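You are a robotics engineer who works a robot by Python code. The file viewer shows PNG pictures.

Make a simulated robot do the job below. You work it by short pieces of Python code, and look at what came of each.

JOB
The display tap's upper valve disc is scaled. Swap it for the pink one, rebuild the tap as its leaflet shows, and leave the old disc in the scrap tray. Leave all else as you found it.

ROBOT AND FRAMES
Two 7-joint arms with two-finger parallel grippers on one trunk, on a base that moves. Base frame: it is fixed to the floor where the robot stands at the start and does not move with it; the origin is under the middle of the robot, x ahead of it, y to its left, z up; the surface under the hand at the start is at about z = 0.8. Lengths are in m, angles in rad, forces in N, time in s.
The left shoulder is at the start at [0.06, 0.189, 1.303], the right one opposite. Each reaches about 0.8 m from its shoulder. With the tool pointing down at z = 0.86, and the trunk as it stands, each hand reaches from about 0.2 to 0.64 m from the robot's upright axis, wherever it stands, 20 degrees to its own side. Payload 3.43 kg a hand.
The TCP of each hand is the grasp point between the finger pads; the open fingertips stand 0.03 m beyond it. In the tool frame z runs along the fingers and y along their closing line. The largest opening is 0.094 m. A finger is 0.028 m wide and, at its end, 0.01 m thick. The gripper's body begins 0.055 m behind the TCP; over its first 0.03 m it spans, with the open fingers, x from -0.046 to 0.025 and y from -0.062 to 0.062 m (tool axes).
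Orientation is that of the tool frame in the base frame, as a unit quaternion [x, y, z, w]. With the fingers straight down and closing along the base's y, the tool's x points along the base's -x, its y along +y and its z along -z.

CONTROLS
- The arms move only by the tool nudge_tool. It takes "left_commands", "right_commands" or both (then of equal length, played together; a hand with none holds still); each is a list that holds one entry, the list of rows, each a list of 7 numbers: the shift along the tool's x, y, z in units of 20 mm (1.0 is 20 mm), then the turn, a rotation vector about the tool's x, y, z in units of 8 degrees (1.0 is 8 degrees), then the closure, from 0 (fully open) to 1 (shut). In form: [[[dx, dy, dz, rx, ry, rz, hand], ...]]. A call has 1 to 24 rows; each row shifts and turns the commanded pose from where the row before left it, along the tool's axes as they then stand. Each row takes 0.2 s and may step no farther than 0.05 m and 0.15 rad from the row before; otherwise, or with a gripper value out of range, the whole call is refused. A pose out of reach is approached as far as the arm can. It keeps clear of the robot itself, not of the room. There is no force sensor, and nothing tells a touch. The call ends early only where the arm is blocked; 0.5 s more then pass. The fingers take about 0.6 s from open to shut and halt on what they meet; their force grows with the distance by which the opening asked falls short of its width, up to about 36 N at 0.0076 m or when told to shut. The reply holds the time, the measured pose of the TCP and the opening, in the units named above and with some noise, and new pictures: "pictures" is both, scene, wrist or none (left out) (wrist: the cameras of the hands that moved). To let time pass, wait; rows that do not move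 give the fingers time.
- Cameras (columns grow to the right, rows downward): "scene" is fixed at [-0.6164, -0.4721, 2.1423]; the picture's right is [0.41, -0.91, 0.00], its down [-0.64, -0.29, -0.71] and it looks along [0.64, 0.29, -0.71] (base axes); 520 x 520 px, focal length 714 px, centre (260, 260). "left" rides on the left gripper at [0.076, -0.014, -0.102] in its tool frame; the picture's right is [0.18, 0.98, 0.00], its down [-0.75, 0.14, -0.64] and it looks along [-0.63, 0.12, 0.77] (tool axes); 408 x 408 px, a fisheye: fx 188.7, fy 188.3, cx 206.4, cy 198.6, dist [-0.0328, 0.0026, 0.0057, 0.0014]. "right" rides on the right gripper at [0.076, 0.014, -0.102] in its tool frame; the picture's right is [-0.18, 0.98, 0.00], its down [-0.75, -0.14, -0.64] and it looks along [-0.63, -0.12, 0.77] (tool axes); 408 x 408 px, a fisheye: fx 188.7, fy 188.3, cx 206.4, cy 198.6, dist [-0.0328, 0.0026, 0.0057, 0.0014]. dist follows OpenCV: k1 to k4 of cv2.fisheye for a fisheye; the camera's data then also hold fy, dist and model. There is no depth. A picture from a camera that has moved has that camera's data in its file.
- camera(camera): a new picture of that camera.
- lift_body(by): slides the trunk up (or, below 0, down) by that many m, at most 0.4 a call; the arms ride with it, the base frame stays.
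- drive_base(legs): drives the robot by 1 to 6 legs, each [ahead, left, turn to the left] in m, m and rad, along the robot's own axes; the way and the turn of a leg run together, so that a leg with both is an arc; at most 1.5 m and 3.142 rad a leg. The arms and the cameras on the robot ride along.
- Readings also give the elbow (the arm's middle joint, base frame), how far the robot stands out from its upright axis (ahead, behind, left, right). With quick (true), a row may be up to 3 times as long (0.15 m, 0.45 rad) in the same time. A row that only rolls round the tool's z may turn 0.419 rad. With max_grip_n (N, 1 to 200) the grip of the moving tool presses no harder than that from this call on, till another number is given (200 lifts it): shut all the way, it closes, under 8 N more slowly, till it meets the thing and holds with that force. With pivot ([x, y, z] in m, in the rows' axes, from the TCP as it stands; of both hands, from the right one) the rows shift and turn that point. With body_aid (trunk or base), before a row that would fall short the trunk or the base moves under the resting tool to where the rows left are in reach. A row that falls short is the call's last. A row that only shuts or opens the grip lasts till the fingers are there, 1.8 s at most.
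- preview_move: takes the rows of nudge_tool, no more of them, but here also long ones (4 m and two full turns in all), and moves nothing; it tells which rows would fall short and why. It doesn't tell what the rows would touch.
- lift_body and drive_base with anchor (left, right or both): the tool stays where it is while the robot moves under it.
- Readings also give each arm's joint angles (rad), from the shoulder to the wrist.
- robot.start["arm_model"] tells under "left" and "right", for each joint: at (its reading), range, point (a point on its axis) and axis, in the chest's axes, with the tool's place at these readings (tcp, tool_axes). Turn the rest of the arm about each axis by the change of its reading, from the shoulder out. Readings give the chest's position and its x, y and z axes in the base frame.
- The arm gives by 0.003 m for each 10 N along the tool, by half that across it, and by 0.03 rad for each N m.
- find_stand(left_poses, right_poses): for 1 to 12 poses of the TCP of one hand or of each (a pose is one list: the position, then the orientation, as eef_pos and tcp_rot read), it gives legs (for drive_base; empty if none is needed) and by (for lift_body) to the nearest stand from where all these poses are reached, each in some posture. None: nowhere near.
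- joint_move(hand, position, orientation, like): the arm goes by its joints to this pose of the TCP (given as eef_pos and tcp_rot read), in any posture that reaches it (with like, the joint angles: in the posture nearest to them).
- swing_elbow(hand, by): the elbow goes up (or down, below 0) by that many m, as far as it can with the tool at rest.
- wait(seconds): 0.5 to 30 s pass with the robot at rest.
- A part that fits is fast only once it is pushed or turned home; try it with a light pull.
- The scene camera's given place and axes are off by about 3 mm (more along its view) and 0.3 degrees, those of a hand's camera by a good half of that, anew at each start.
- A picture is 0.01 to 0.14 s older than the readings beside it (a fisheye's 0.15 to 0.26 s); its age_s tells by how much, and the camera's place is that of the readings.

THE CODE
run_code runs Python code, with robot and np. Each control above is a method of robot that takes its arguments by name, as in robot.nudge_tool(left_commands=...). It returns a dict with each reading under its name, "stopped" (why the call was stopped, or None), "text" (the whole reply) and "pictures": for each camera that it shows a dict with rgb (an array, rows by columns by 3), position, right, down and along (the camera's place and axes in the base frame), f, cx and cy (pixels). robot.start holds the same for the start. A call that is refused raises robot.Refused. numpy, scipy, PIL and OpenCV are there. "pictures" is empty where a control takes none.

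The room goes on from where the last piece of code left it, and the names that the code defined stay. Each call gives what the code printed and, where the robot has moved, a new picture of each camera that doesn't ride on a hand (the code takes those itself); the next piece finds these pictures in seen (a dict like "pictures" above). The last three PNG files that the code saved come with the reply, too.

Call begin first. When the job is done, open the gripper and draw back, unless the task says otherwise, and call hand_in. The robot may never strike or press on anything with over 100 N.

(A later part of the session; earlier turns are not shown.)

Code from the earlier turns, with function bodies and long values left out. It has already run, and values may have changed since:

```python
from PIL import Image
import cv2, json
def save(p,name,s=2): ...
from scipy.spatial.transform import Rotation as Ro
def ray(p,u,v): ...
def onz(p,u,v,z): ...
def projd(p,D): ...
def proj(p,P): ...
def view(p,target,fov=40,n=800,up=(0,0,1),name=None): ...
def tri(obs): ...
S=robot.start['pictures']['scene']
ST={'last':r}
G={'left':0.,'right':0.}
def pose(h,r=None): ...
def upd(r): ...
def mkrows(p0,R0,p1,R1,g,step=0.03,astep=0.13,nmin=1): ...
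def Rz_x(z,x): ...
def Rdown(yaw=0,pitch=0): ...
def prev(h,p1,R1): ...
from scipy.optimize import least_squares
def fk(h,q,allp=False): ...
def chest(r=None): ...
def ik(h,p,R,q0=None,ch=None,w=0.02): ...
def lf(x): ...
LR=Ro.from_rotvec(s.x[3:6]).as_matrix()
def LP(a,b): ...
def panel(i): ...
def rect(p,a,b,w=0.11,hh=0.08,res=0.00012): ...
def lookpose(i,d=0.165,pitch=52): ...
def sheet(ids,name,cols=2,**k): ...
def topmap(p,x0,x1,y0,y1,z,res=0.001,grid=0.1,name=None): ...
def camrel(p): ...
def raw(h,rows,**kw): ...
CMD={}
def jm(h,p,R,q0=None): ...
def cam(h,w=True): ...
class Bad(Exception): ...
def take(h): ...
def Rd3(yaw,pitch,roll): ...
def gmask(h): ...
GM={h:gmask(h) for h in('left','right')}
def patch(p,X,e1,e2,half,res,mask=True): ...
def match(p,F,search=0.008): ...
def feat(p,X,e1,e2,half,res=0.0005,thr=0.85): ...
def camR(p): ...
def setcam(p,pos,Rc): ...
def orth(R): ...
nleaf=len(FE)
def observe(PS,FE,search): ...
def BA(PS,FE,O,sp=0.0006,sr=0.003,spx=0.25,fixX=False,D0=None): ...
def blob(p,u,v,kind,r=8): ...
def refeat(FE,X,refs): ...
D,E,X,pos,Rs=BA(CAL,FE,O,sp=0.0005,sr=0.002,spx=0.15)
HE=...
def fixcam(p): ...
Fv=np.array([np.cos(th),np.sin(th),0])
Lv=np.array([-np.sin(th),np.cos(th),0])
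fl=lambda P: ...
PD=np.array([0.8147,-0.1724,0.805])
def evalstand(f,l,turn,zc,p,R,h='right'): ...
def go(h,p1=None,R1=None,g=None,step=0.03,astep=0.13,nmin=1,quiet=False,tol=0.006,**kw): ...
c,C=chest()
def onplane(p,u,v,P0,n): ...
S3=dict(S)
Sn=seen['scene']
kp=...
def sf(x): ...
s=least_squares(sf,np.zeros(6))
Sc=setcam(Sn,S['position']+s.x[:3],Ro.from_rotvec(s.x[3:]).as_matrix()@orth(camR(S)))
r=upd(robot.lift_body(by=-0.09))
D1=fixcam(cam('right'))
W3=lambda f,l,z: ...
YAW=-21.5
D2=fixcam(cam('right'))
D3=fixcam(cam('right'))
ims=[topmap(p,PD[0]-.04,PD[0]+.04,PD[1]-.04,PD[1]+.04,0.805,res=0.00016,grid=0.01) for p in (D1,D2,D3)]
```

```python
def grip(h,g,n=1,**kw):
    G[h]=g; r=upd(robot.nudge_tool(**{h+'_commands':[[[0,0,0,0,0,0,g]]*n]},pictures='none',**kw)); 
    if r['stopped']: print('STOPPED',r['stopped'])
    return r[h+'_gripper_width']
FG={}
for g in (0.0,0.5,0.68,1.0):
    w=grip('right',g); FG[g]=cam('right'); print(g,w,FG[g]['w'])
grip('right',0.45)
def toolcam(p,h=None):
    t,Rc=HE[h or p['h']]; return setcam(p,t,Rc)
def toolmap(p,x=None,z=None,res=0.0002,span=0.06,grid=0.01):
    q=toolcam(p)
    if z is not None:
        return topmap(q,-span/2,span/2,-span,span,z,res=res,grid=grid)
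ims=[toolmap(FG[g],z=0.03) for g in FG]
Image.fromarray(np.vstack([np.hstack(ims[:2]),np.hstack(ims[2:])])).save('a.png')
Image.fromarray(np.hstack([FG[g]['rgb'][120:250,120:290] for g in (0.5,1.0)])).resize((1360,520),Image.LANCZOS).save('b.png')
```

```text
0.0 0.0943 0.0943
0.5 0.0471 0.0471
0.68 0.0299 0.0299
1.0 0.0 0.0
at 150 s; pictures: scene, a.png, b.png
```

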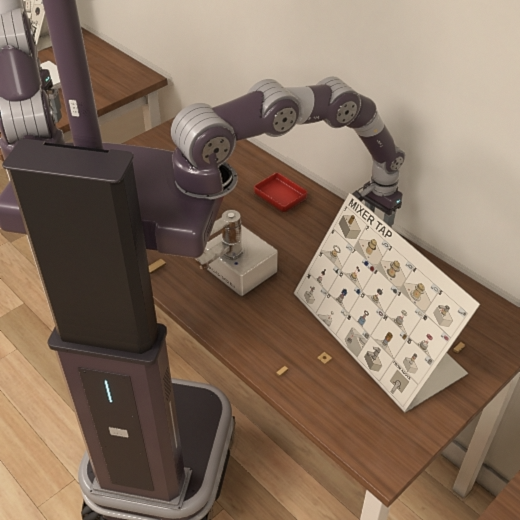

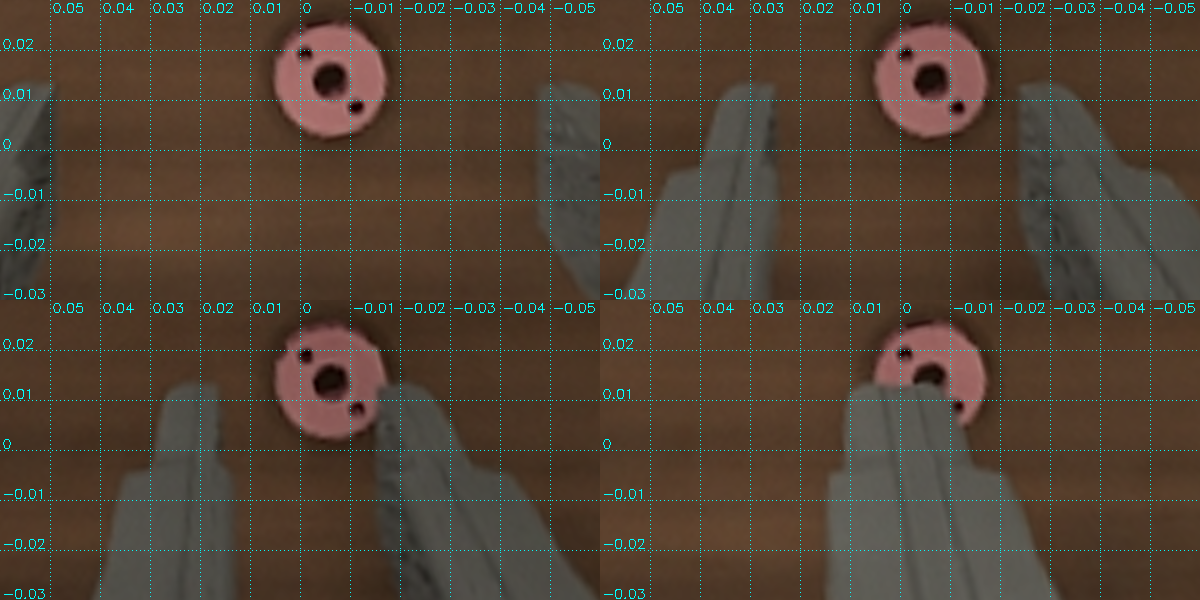

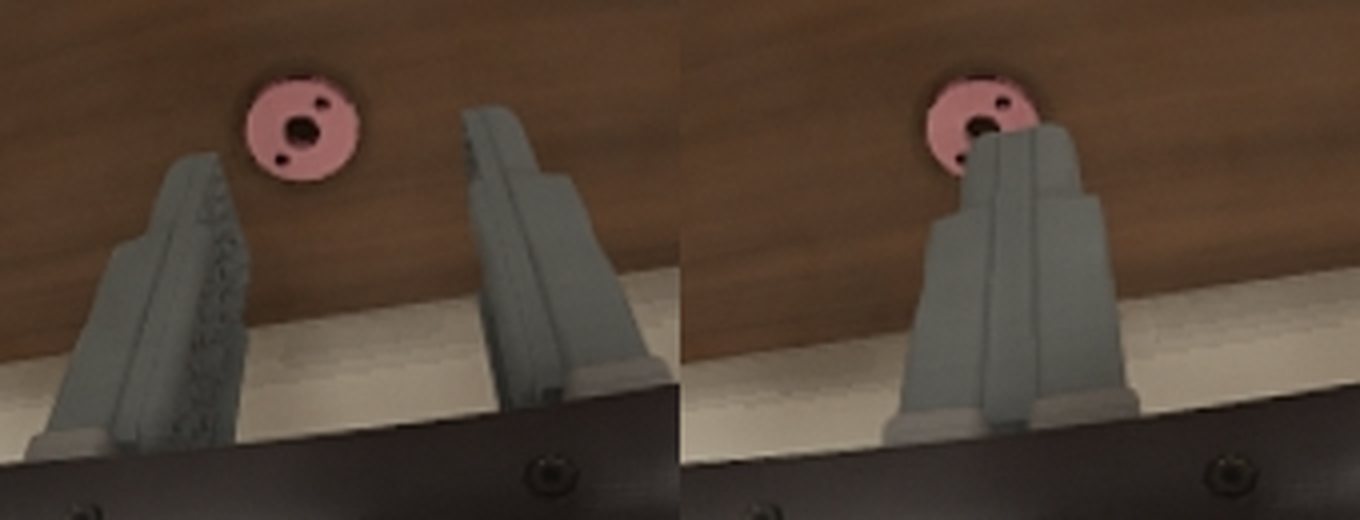

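```python
def est(p):
    "fused TCP pose at a picture; returns picture with the fused camera pose"
    h=p['h']; t,Rc=HE[h]; q=fixcam(p) if not p.get('fixed') else p
    R2=camR(q)@Rc.T; p2=q['position']-R2@t
    R=Ro.from_matrix([orth(R2),p['R']]).mean(weights=[.6,.4]).as_matrix()
    P=0.5*(q['position']-R@t)+0.5*p['tcp']
    o=setcam(p,P+R@t,R@Rc); o['P']=P; o['Rt']=R; return o
def shot(h='right'): return est(cam(h))
def pinkc(p,c,z,r=0.022):
    res=0.0002; im=topmap(p,c[0]-r,c[0]+r,c[1]-r,c[1]+r,z,res=res,grid=0).astype(float)
    m=((im[...,2]>0.55*im[...,0])&(im[...,0]>1.25*im[...,1])&(im[...,0]>0.7*np.percentile(im[...,0],90))).astype(np.uint8)
    cs,_=cv2.findContours(m,cv2.RETR_EXTERNAL,cv2.CHAIN_APPROX_NONE); k=max(cs,key=len); (u,v),(a,b),an=cv2.fitEllipse(k)
    return np.array([c[0]+r-v*res,c[1]+r-u*res]),a*res,b*res
YM=0.0007
def tcp_for(P,R,z):
    "TCP position that puts the finger mid-plane on the axis P"
    q=np.array([P[0],P[1],z])-R@np.array([0,YM,0]); return q
print(pinkc(shot(),PD,0.805))
PD=np.array([0.8143,-0.1728,0.805]); R=Rdown(YAW,0)
go('right',tcp_for(PD,R,0.845),R); p=shot(); print(p['P'],pinkc(p,PD,0.805))
for z in np.arange(0.835,0.8255,-0.001):
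    go('right',tcp_for(PD,R,z),quiet=True); p=shot(); e=(p['P']-CMD['right'][0])*1000
    print(round(z,4),e.round(1),pinkc(p,PD,0.805))
    if e[2]>1.6: break
save(p,'a.png')
```

```text
(array([ 0.8139, -0.1731]), 0.02914796142578125, 0.029600927734375)
right at [ 0.8138 -0.1744  0.843 ] err [-0.2 -0.9 -2. ] ang [ 0.25  0.07 -0.18] w 0.0513 j6 0.649
[ 0.8133 -0.1728  0.843 ] (array([ 0.8139, -0.1736]), 0.02885804443359375, 0.029417532348632813)
0.835 [-0.9  1.5 -1.7] (array([ 0.8138, -0.1722]), 0.02873157958984375, 0.029767019653320313)
0.834 [-0.9  1.5 -0.7] (array([ 0.8137, -0.1721]), 0.028799014282226563, 0.02981756286621094)
0.833 [ 0.2  0.6 -1.1] (array([ 0.8138, -0.1724]), 0.028611798095703127, 0.02998783874511719)
0.832 [-1.5  1.5 -0.6] (array([ 0.8127, -0.1724]), 0.0284852783203125, 0.02996224060058594)
0.831 [ 0.1  0.6 -0.8] (array([ 0.8134, -0.1728]), 0.028495034790039064, 0.030019946289062502)
0.83 [-0.1  0.7 -0.1] (array([ 0.8135, -0.1728]), 0.028620083618164063, 0.02945840759277344)
0.829 [-0.2  0.7  0.8] (array([ 0.8135, -0.1728]), 0.028672552490234378, 0.029466900634765626)
0.828 [-0.2  0.7  1.8] (array([ 0.8135, -0.1728]), 0.028693490600585937, 0.029420758056640628)
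at 159 s; pictures: scene, a.png
```

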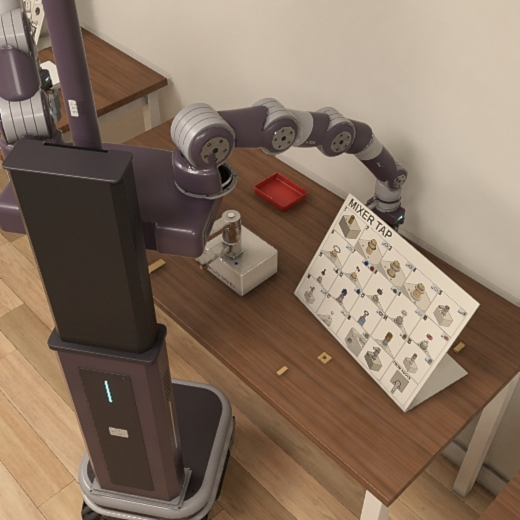

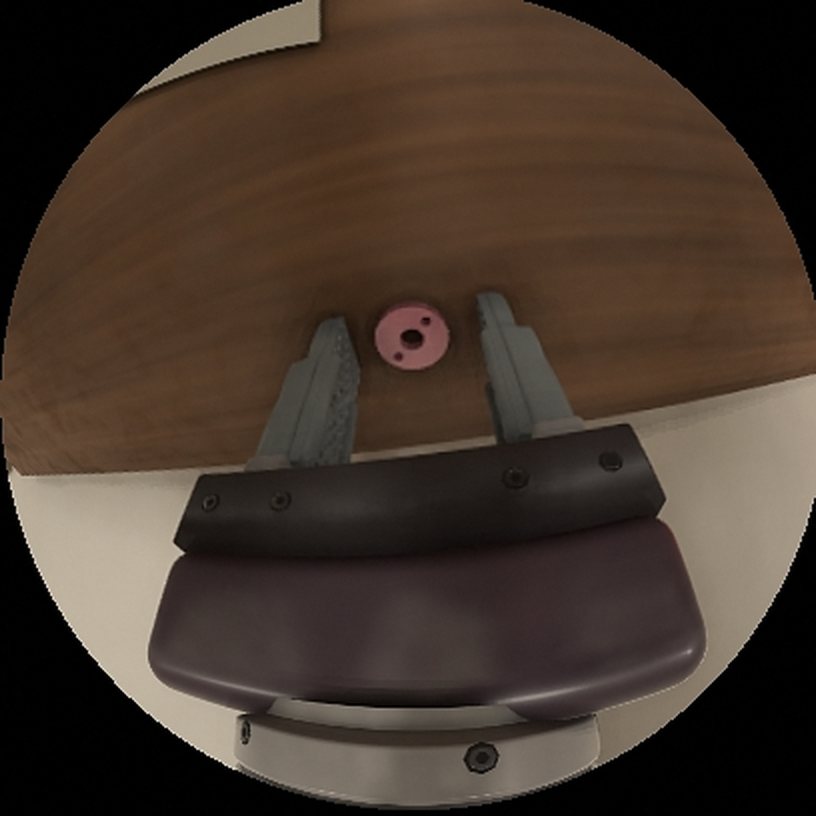

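```python
go('right',tcp_for(PD,R,0.8315)); p=shot(); print(p['P'])
print(grip('right',1.0,max_grip_n=15)); p=shot(); print(p['P'],p['w'])
go('right',tcp_for(PD,R,0.87),step=0.01); p=shot(); print(p['w'])
Image.fromarray(toolmap(p,z=0.026,res=0.00012,span=0.05)).save('a.png'); save(p,'b.png')
```

```text
right at [ 0.8137 -0.1728  0.8316] err [-0.3  0.7  0.1] ang [ 0.13  0.09 -0.18] w 0.0514 j6 0.67
[ 0.8143 -0.1727  0.8316]
0.028
[ 0.8145 -0.1733  0.8317] 0.0282
right at [ 0.8144 -0.1725  0.8696] err [ 0.4  1.  -0.4] ang [-0.07  0.25 -0.18] w 0.0282 j6 0.632
0.0282
at 164 s; pictures: scene, a.png, b.png
```

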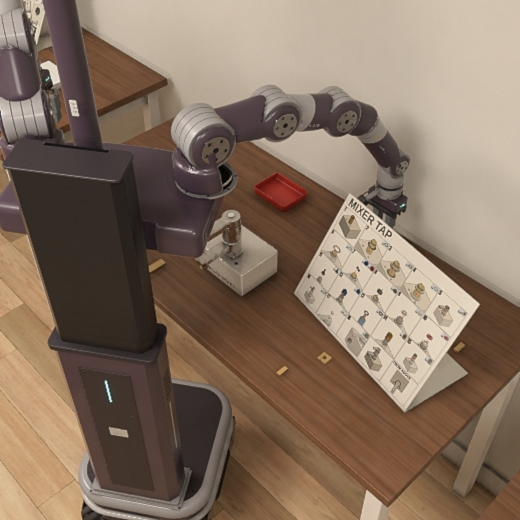

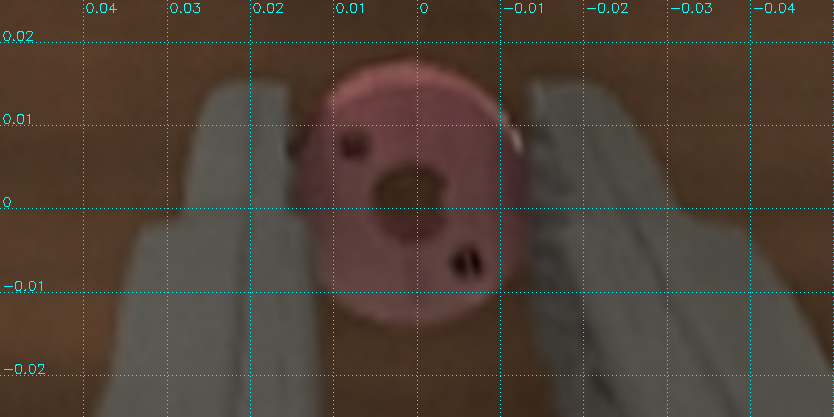

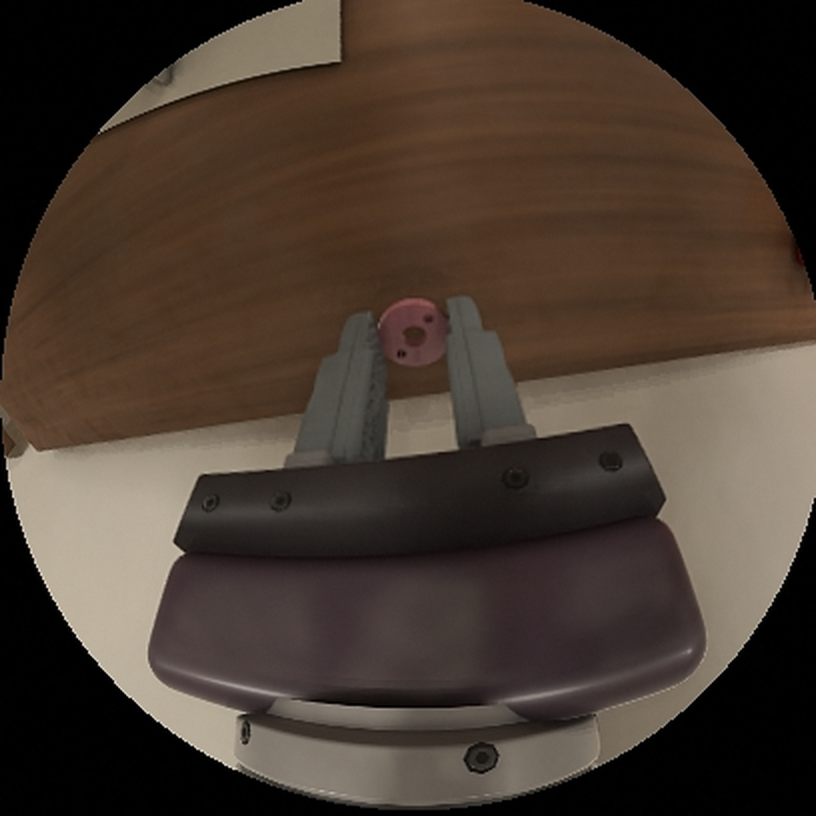

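```python
go('right',W3(0.81,0.22,0.93)); go('right',W3(0.74,0.28,1.08)); go('right',W3(0.64,0.36,1.12))
r=upd(robot.lift_body(by=0.06)); print(r['chest position'],r['right_eef_pos'],r['left_eef_pos'])
r=upd(robot.drive_base(legs=[[-0.155,0.037,0],[0,0,-0.611]])); print(r['text'])
```

```text
right at [ 0.8347 -0.0926  0.9283] err [ 0.4 -0.4 -1.7] ang [-0.07  0.25 -0.18] w 0.0282 j6 0.525
right at [ 0.7925 -0.0089  1.0801] err [1.4 1.8 0.1] ang [-0.07  0.25 -0.18] w 0.0282 j6 0.501
right at [0.729  0.1009 1.123 ] err [1.6 0.5 3. ] ang [-0.07  0.25 -0.18] w 0.0282 j6 0.403
[0.3083, 0.2971, 1.3729] [0.7286, 0.1012, 1.1836] [0.5886, 0.7205, 1.1768]
time_s: 173.4
left_eef_pos: [0.6224, 0.4871, 1.1772]
left_tcp_rot: [0.183, 0.983, 0.0, -0.001]
left_gripper_width: 0.0941
left_joint angles: [0.466, 0.466, 0.253, 1.976, 0.0, 0.449, -0.468]
left_elbow: [0.4731, 0.4699, 1.6102]
right_eef_pos: [0.3846, -0.1035, 1.184]
right_tcp_rot: [0.472, 0.882, 0.0, 0.0]
right_gripper_width: 0.0282
right_joint angles: [0.321, 0.365, 0.3, 2.08, -0.002, 0.398, 0.297]
right_elbow: [0.2773, -0.0154, 1.6247]
trunk travel left (down, up): [-0.946, 0.044]
robot x, y, heading: [0.1502, 0.2974, -0.357]
stands out: [0.428, 0.256, 0.409, 0.342]
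chest position: [0.1498, 0.2967, 1.3735]
chest axes: [[0.9339, -0.3575, -0.0013], [0.3575, 0.9339, -0.0005], [0.0013, 0.0, 1.0]]
at 173 s; pictures: scene
```

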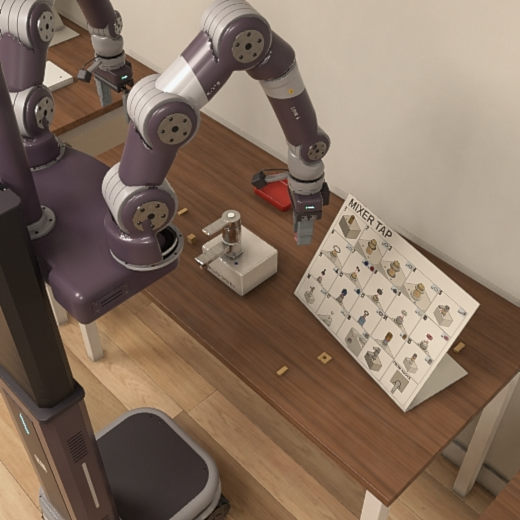

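```python
def Q0(h,p):
    c,C=chest(); d=C.T@(np.array(p)-c)-np.array([0.058,-0.19 if h=='right' else 0.19,0]); a=np.arctan2(d[1],d[0])
    return [-a if h=='right' else a,0.9,0.3,1.7,0,0.25,0]
p1=W3(0.33,0.10,1.10); jm('right',p1,Rdown(22.5,0),Q0('right',p1))
SP={'pink':W3(0.315,0.10,0.8)}
R=Rdown(22.5,0)
go('right',tcp_for(SP['pink'],R,0.90)); go('right',tcp_for(SP['pink'],R,0.838),step=0.015); p=shot(); print(p['P'],ST['last']['right_joint angles'],ST['last']['chest position']); save(p,'a.png')
```

```text
right jm [ 0.3438 -0.0269  1.1014] err [0.1 1.  1.4] [0.09 0.13 0.1 ] [0.183, 0.443, 0.531, 2.213, -0.028, -0.045, -0.915] None
right at [ 0.3319 -0.0235  0.8997] err [ 1.9 -0.4 -0.3] ang [0.2  0.16 0.1 ] w 0.0282 j6 -0.358
right at [ 0.3304 -0.0223  0.8387] err [0.4 0.8 0.7] ang [ 0.09  0.13 -0.01] w 0.0282 j6 -0.333
[ 0.3307 -0.0222  0.8377] [0.197, 1.365, 0.653, 1.459, -0.007, -0.335, -0.949] [0.1501, 0.2954, 1.3769]
at 179 s; pictures: scene, a.png
```

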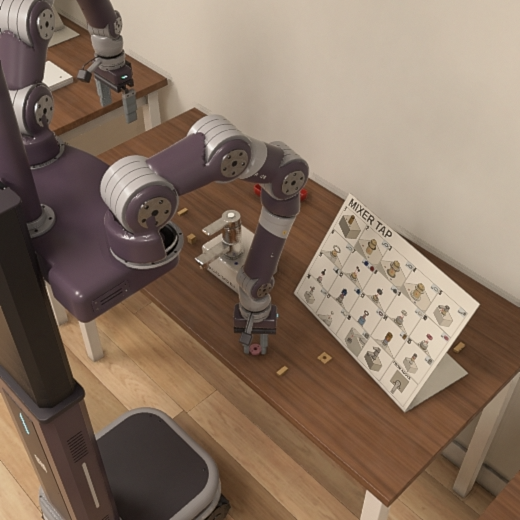

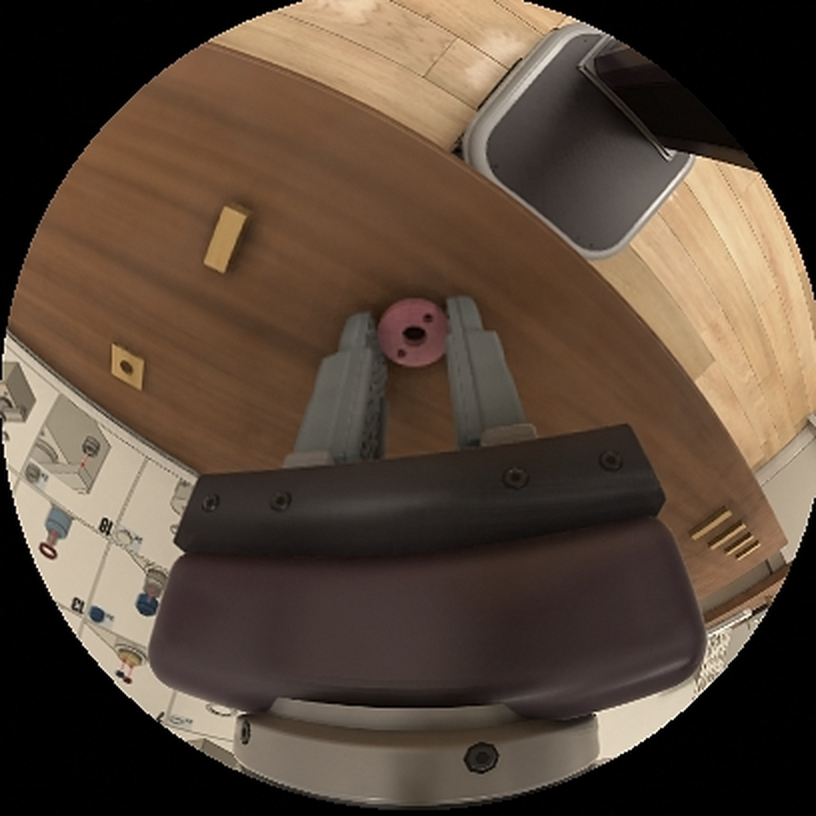

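```python
def lower(h,zmin,dz=0.001,thr=0.0016,verbose=True):
    "step down until the tool stops following"
    log=[]
    while CMD[h][0][2]-dz>=zmin-1e-6:
        go(h,CMD[h][0]-[0,0,dz],quiet=True,tol=0.012); p=shot(h); e=p['P']-CMD[h][0]; log.append(p)
        if verbose: print('  cmd z %.4f  z %.4f'%(CMD[h][0][2],p['P'][2]),'err',(e*1000).round(1),'ang',np.degrees(Ro.from_matrix(p['Rt']@CMD[h][1].T).as_rotvec()).round(2),p['w'])
        if len(log)>1 and e[2]>thr and log[-2]['P'][2]-p['P'][2]<0.45*dz: return p,True
    return p,False
gw=lambda w:float(1-w/0.0943)
go('right',tcp_for(SP['pink'],R,0.834),quiet=True); p,hit=lower('right',0.8305,thr=0.0006)
print(grip('right',gw(0.05)))
go('right',CMD['right'][0]+[0,0,0.06],step=0.015); p=shot(); print(pinkc(p,SP['pink'],0.805),SP['pink'])
grip('right',0)
go('right',W3(0.36,0.14,1.0),Rdown(YAW,0)); V=[shot()]
go('right',W3(0.40,0.20,1.10)); V.append(shot())
go('right',W3(0.42,0.30,1.10)); V.append(shot())
go('right',W3(0.42,0.40,1.10)); V.append(shot())
go('right',W3(0.50,0.324,1.10)); V.append(shot()); print(ST['last']['right_joint angles'])
TAP=np.array([0.536,0.137,0.95])
Image.fromarray(np.vstack([np.hstack([view(p,TAP,fov=45,n=600)['rgb'] for p in V[:3]]),np.hstack([view(p,TAP,fov=45,n=600)['rgb'] for p in V[2:]])])).save('a.png')
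```

```text
cmd z 0.8330  z 0.8333 err [-0.6 -0.1  0.3] ang [0.13 0.11 0.08] 0.0282
  cmd z 0.8320  z 0.8329 err [-0.4  0.3  0.9] ang [0.17 0.17 0.08] 0.0282
0.0502
right at [ 0.3304 -0.0228  0.8922] err [0.4 0.3 0.2] ang [0.11 0.02 0.1 ] w 0.0502 j6 -0.356
(array([ 0.3303, -0.023 ]), 0.029179934692382815, 0.02952347106933594) [ 0.3297 -0.0224  0.8   ]
right at [ 0.3873 -0.0012  0.9989] err [ 1.   0.5 -1.1] ang [-0.2   0.16 -0.18] w 0.0941 j6 -0.162
right at [0.4487 0.0414 1.0983] err [ 3.2  1.9 -1.7] ang [-0.07  0.25 -0.06] w 0.0941 j6 0.157
right at [0.4988 0.1277 1.1001] err [-1.9  2.5  0.1] ang [-0.07  0.25 -0.06] w 0.0941 j6 0.297
right at [0.5394 0.2182 1.0996] err [ 2.  -0.  -0.4] ang [-0.2   0.16 -0.06] w 0.0941 j6 0.454
right at [0.5847 0.1161 1.0998] err [ 0.7 -2.1 -0.2] ang [ 0.02  0.11 -0.18] w 0.0941 j6 0.539
[-0.407, 0.846, 0.274, 1.484, -0.002, 0.538, 0.421]
at 196 s; pictures: scene, a.png
```

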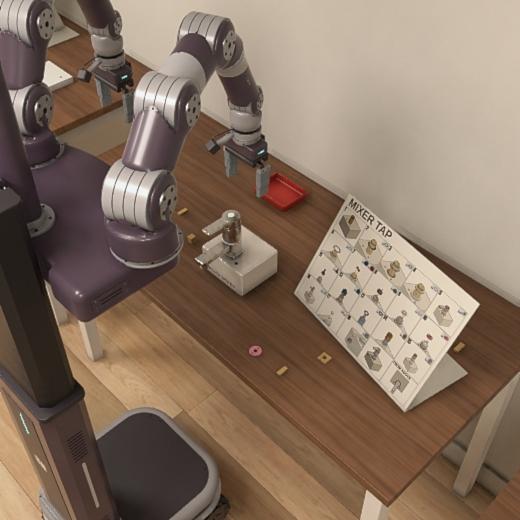

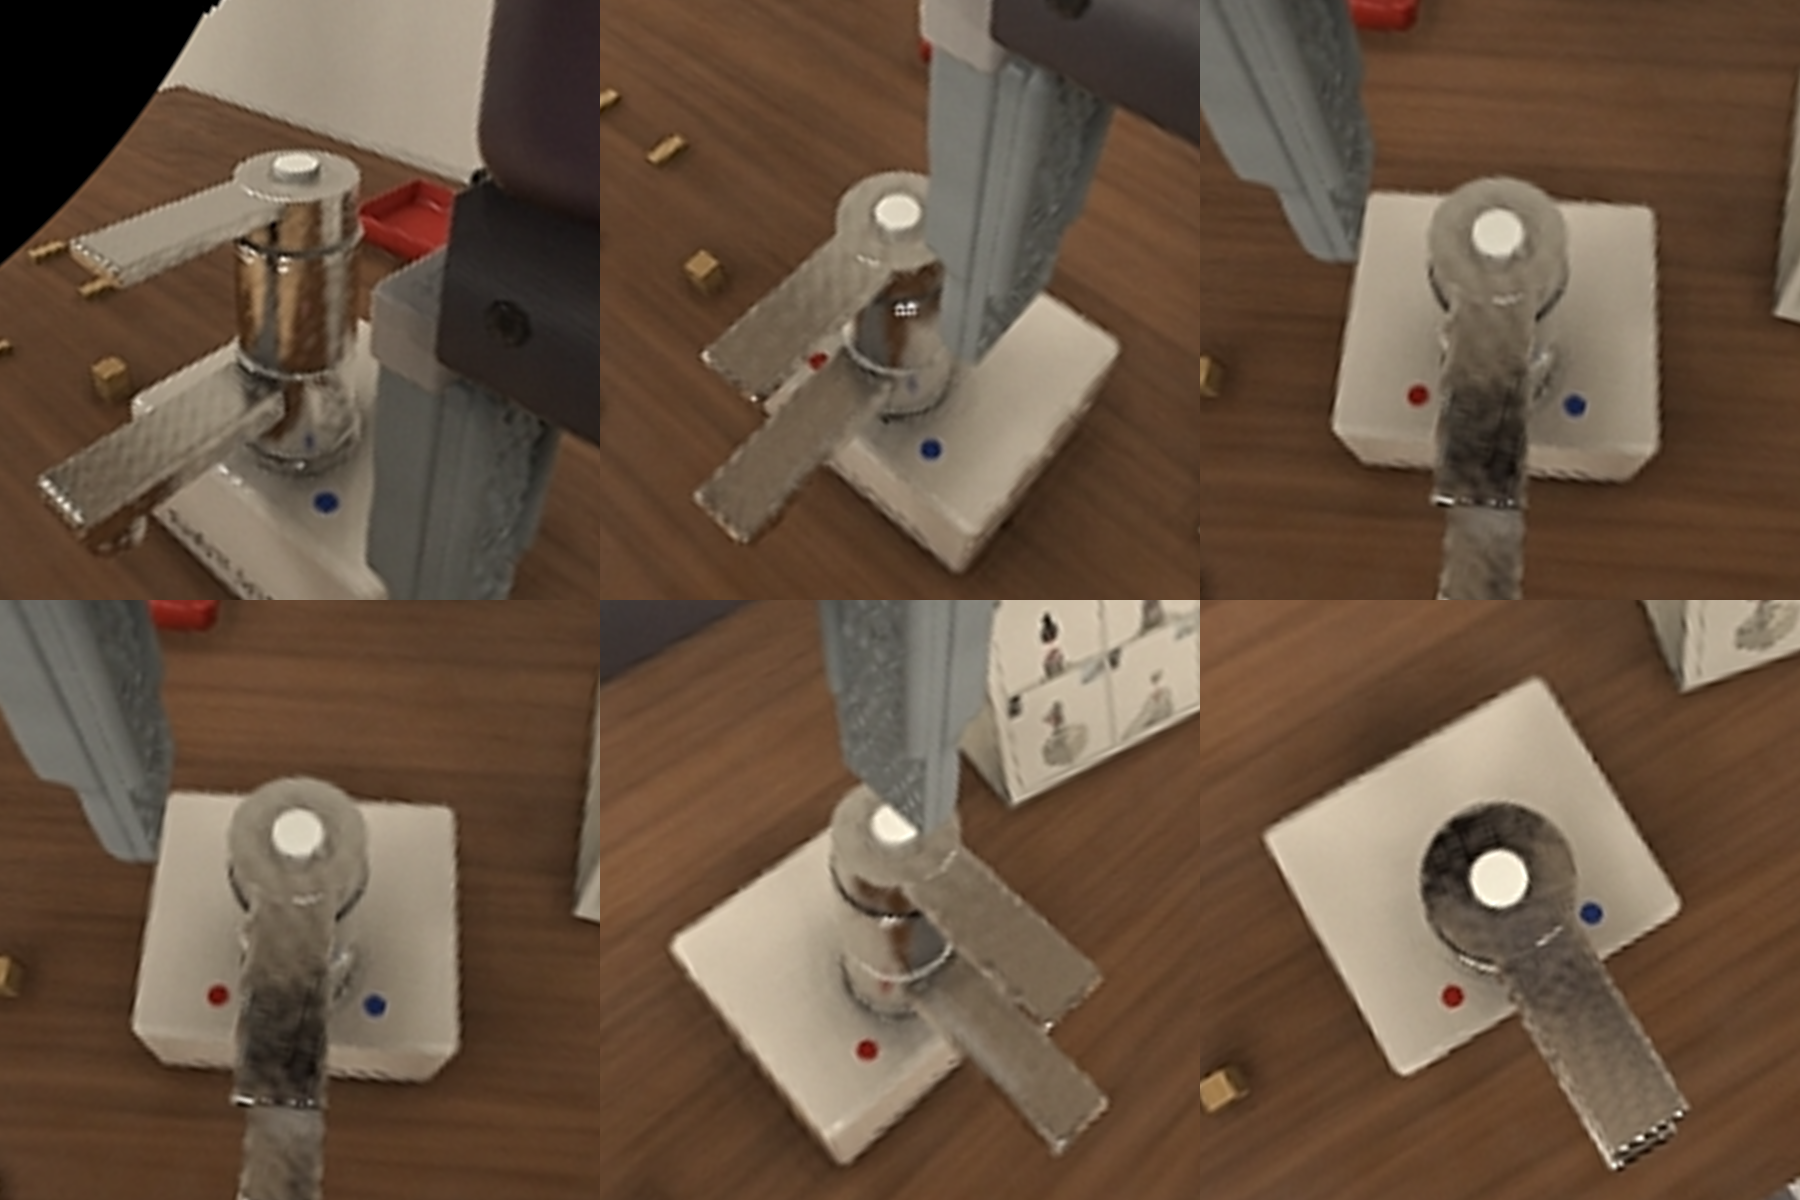

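```python
def wblob(p,c,z,r=0.012):
    res=0.0001; im=topmap(p,c[0]-r,c[0]+r,c[1]-r,c[1]+r,z,res=res,grid=0).astype(float).mean(2)
    t=(np.percentile(im,93)+np.percentile(im,40))/2; m=(im>t).astype(np.uint8)
    cs,_=cv2.findContours(m,cv2.RETR_EXTERNAL,cv2.CHAIN_APPROX_NONE); k=max(cs,key=cv2.contourArea); (u,v),(a,b),an=cv2.fitEllipse(k)
    return np.array([c[0]+r-v*res,c[1]+r-u*res,z]),a*res,b*res
obs=[]
for p in (V[1],V[2],V[4]):
    c,a,b=wblob(p,TAP,1.006); print(c,a,b); obs.append((p,*proj(p,c)))
print('cap',tri(obs))
BD=np.array([0.505,0.1123,0.880])
def dots(p,kind,P):
    uv=proj(p,P)
    if not(5<uv[0]<402 and 5<uv[1]<402) or ('h' in p and GM[p['h']][int(uv[1]),int(uv[0])]==0 and p['w']>0.09): return None
    return blob(p,*uv,kind,r=7)
ob=[(p,*dots(p,'blue',BD)) for p in (V[0],V[1],V[2],V[4])]; BD,res=tri(ob); print('blue',BD,res)
RD0=onz(view(V[2],TAP,fov=45,n=600),217,395,BD[2])
ob=[(p,*dots(p,'red',RD0)) for p in (V[2],V[3],V[4])]; RD,res=tri(ob); print('red',RD,res)
print(np.linalg.norm(RD-BD),np.degrees(np.arctan2(*(RD-BD)[1::-1]))-90)
topmap(V[4],0.42,0.60,0.07,0.22,1.001,res=0.0002,grid=0.01,name='a.png');
```

```text
[0.5363 0.1382 1.006 ] 0.01519839324951172 0.01567886657714844
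[0.5355 0.1381 1.006 ] 0.015369606018066407 0.016026753234863283
[0.5363 0.1372 1.006 ] 0.015593869018554689 0.01571083984375
cap (array([0.5359, 0.1378, 1.0062]), array([0.0004, 0.0006, 0.0006]))
blue [0.5042 0.1114 0.8807] [0.0005 0.0004 0.0006 0.0007]
red [0.5317 0.1785 0.876 ] [0.0004 0.0007 0.0007]
0.07270390458967381 -22.19507143962697
at 196 s; pictures: a.png
```

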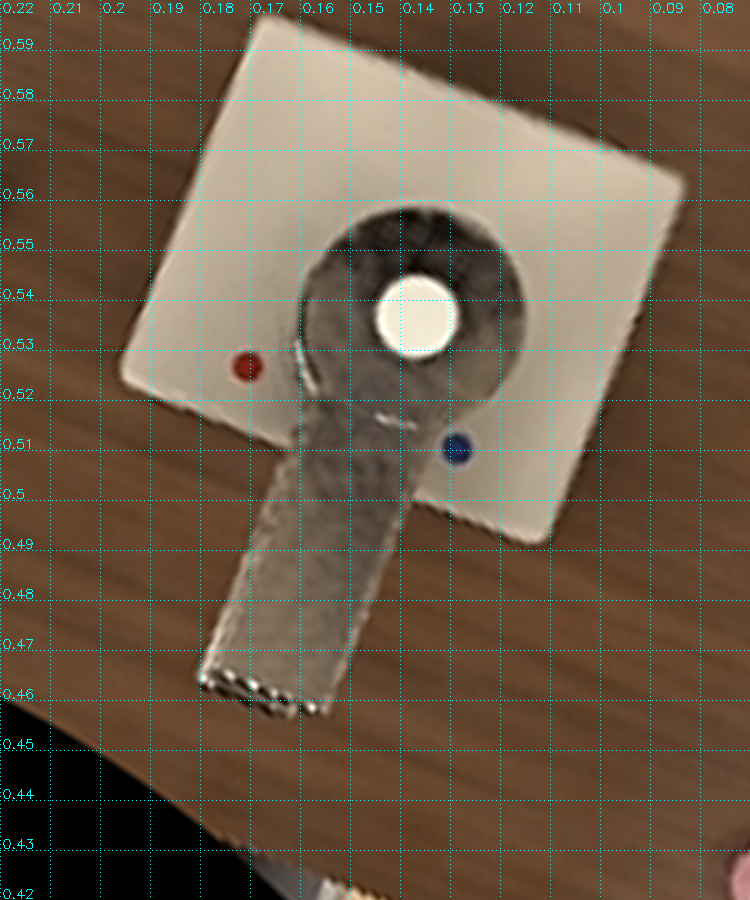

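```python
AX=np.array([0.5360,0.1377,0.]); AXf=fl(AX); print(AXf)
go('right',W3(0.40,0.20,1.10))
HE['left']=(np.array([0.076,-0.014,-0.1023]),orth(np.array([[0.1842,0.9829,0.0],[-0.7535,0.1414,-0.6421],[-0.6311,0.1181,0.7666]]).T))
def obspose(d,z,pitch=58,df=0):
    Rl=Rdown(YAW-90,pitch); cpos=W3(AXf[0]+df,AXf[1]+d,z); return cpos-Rl@HE['left'][0],Rl
p1,Rl=obspose(0.27,1.10)
for q0 in ([0,0.9,0.3,1.7,1.5,-1,0],[0,0.9,0.3,1.7,-1.5,-1,0]): print(ik('left',p1,Rl,q0))
print(fl(p1),fl(pose('left')[0]))
```

```text
[0.4482 0.3246 0.    ]
right at [0.4472 0.0371 1.0989] err [ 1.7 -2.4 -1.1] ang [ 0.    0.   -0.18] w 0.0941 j6 0.161
(array([ 0.3043,  1.0615,  0.1764,  1.6811, -2.003 , -1.094 ,  0.2375]), np.float64(0.0009993463998451163))
(array([ 0.3043,  1.0153,  0.2687,  1.6229, -2.0091, -1.0992,  0.2501]), np.float64(0.0001847562034159588))
[0.4622 0.4675 1.1102] [0.4013 0.6824 1.1765]
at 198 s; pictures: scene
```

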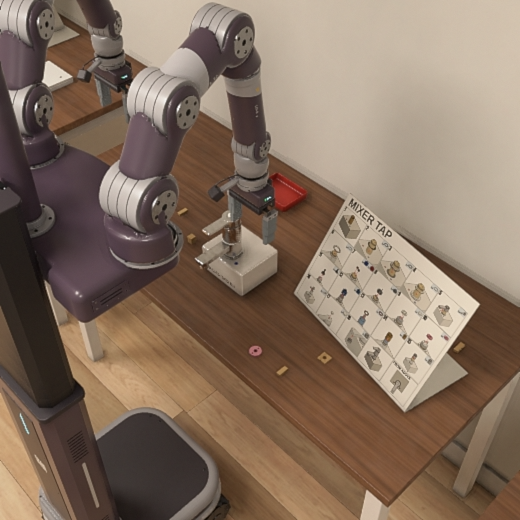

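```python
p1,Rl=obspose(0.33,1.16,62)
jm('left',p1,Rl,[0.3,1.0,0.27,1.62,-2.0,-1.1,0.25])
p1,Rl=obspose(0.235,1.01,62); go('left',p1,Rl)
OL=shot('left'); save(OL,'a.png')
view(OL,[*AX[:2],0.96],fov=45,n=900,name='b.png'); print(ST['last']['left_joint angles'])
```

```text
left jm [0.6239 0.3221 1.1785] err [ 0.1 -0.3 -0.6] [0.06 0.06 0.24] [0.459, 0.929, 0.169, 1.665, -2.173, -1.276, 0.353] None
left at [0.5901 0.2337 1.0292] err [ 1.1 -0.3  0.1] ang [0.   0.14 0.21] w 0.0941 j6 -1.122
[0.239, 1.29, 0.272, 1.436, -1.885, -1.122, 0.154]
at 204 s; pictures: scene, a.png, b.png
```

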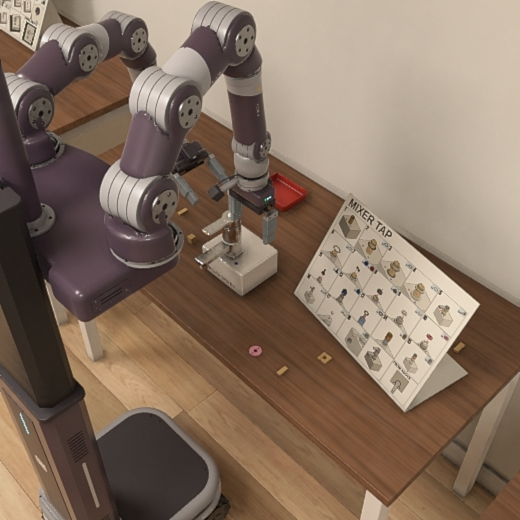

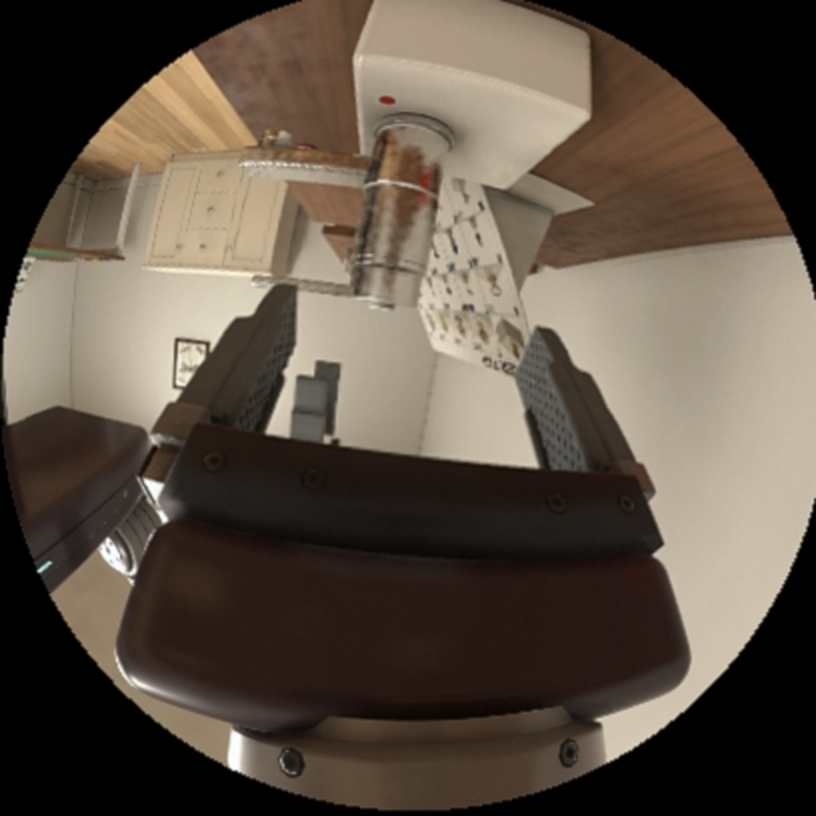

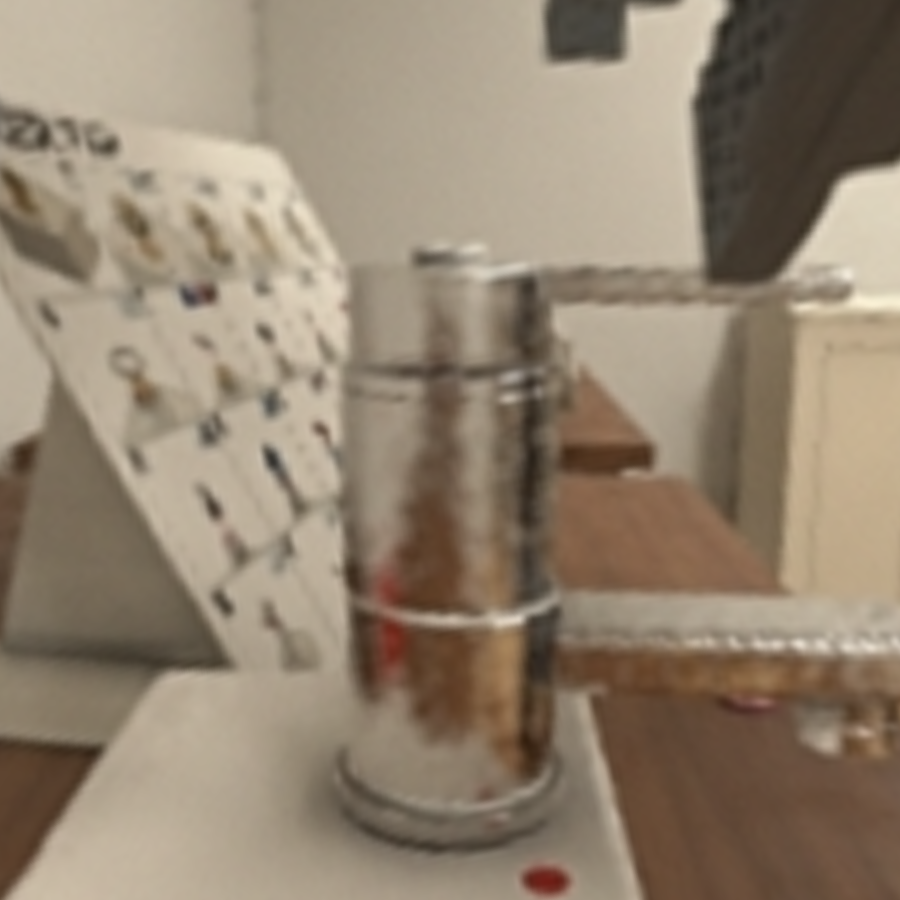

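```python
def elev(p,z0=0.87,z1=1.03,hw=0.05,off=0,res=0.0002,c=None,grid=0.01,n=None):
    "elevation in the vertical plane through the axis facing the camera; off moves the plane toward the camera"
    c=AX if c is None else np.array([c[0],c[1],0])
    if n is None: n=np.array(p['position'])-c; n[2]=0; n/=np.linalg.norm(n)
    r=np.cross([0,0,1],n)
    U,Z=np.meshgrid(np.arange(-hw,hw,res),np.arange(z1,z0,-res))
    m=proj(p,c+off*n+U[...,None]*r+Z[...,None]*np.array([0,0,1.])).astype(np.float32)
    im=cv2.remap(p['rgb'],m[...,0],m[...,1],cv2.INTER_CUBIC).copy()
    if grid:
        for z in np.arange(np.ceil(z0/grid)*grid,z1,grid):
            v=int(round((z1-z)/res)); im[v:v+1,::6]=(0,255,255); cv2.putText(im,'%.3f'%z,(2,v-2),0,0.42,(0,255,255),1)
        for u in np.arange(-np.floor(hw/grid)*grid,hw,grid):
            k=int(round((u+hw)/res)); im[::6,k:k+1]=(0,255,255) if abs(u)>1e-6 else (255,255,0)
    return im
def out(name,*ims):
    hh=max(i.shape[0] for i in ims); Image.fromarray(np.hstack([np.pad(i,((0,hh-i.shape[0]),(0,4),(0,0))) for i in ims])).save(name)
out('a.png',elev(OL,hw=0.04),elev(OL,off=0.023,hw=0.04),elev(V[0],hw=0.04),elev(V[0],off=0.023,hw=0.04))
print(proj(OL,[*RD[:2],0.8805]),blob(OL,*proj(OL,[*RD[:2],0.8805]),'red'))
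```

```text
[193.1437  51.3044] (np.float64(193.0027027027027), np.float64(49.637837837837836))
at 204 s; pictures: a.png
```

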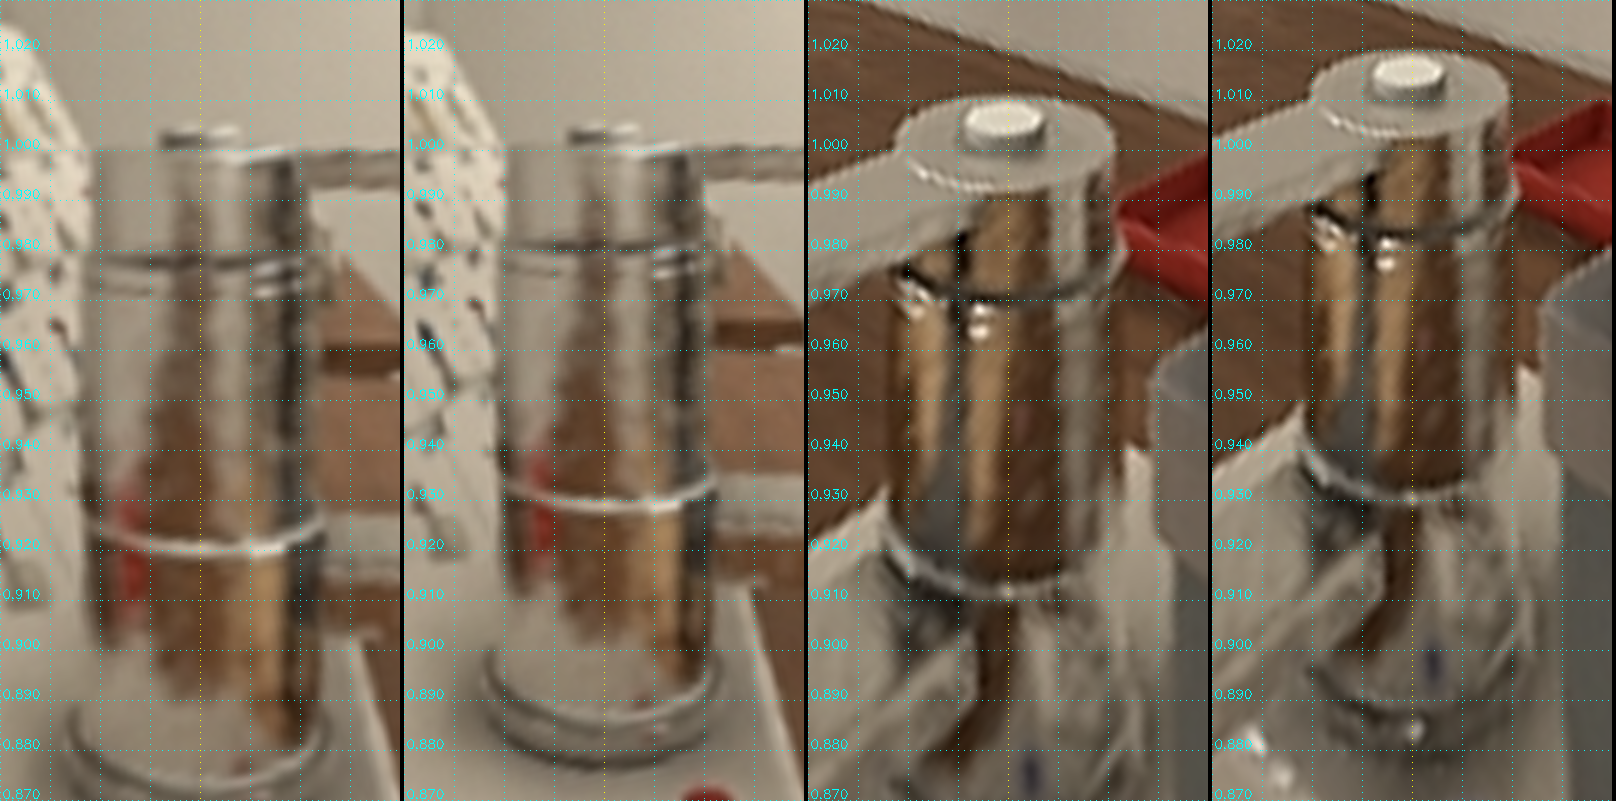

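```python
RT=Rdown(YAW,0)
REF=[]
for z in (1.10,1.07,1.045):
    go('right',tcp_for(AX,RT,z),RT); REF.append(shot())
save(REF[-1],'a.png',3)
topmap(REF[0],0.25,1.0,-0.25,0.65,0.805,res=0.0008,grid=0.05,name='b.png');
print(ST['last']['right_joint angles'],ST['last']['chest position'])
```

```text
right at [0.5339 0.1339 1.0977] err [-1.8 -3.1 -2.3] ang [-0.09  0.13 -0.18] w 0.0941 j6 0.382
right at [0.5348 0.1375 1.0703] err [-0.9  0.5  0.3] ang [ 0.02  0.11 -0.18] w 0.0941 j6 0.333
right at [0.5339 0.1399 1.0433] err [-1.8  2.9 -1.7] ang [ 0.02  0.11 -0.18] w 0.0941 j6 0.295
[-0.468, 0.876, 0.37, 1.602, -0.005, 0.293, 0.485] [0.1526, 0.2969, 1.3779]
at 208 s; pictures: scene, a.png, b.png
```

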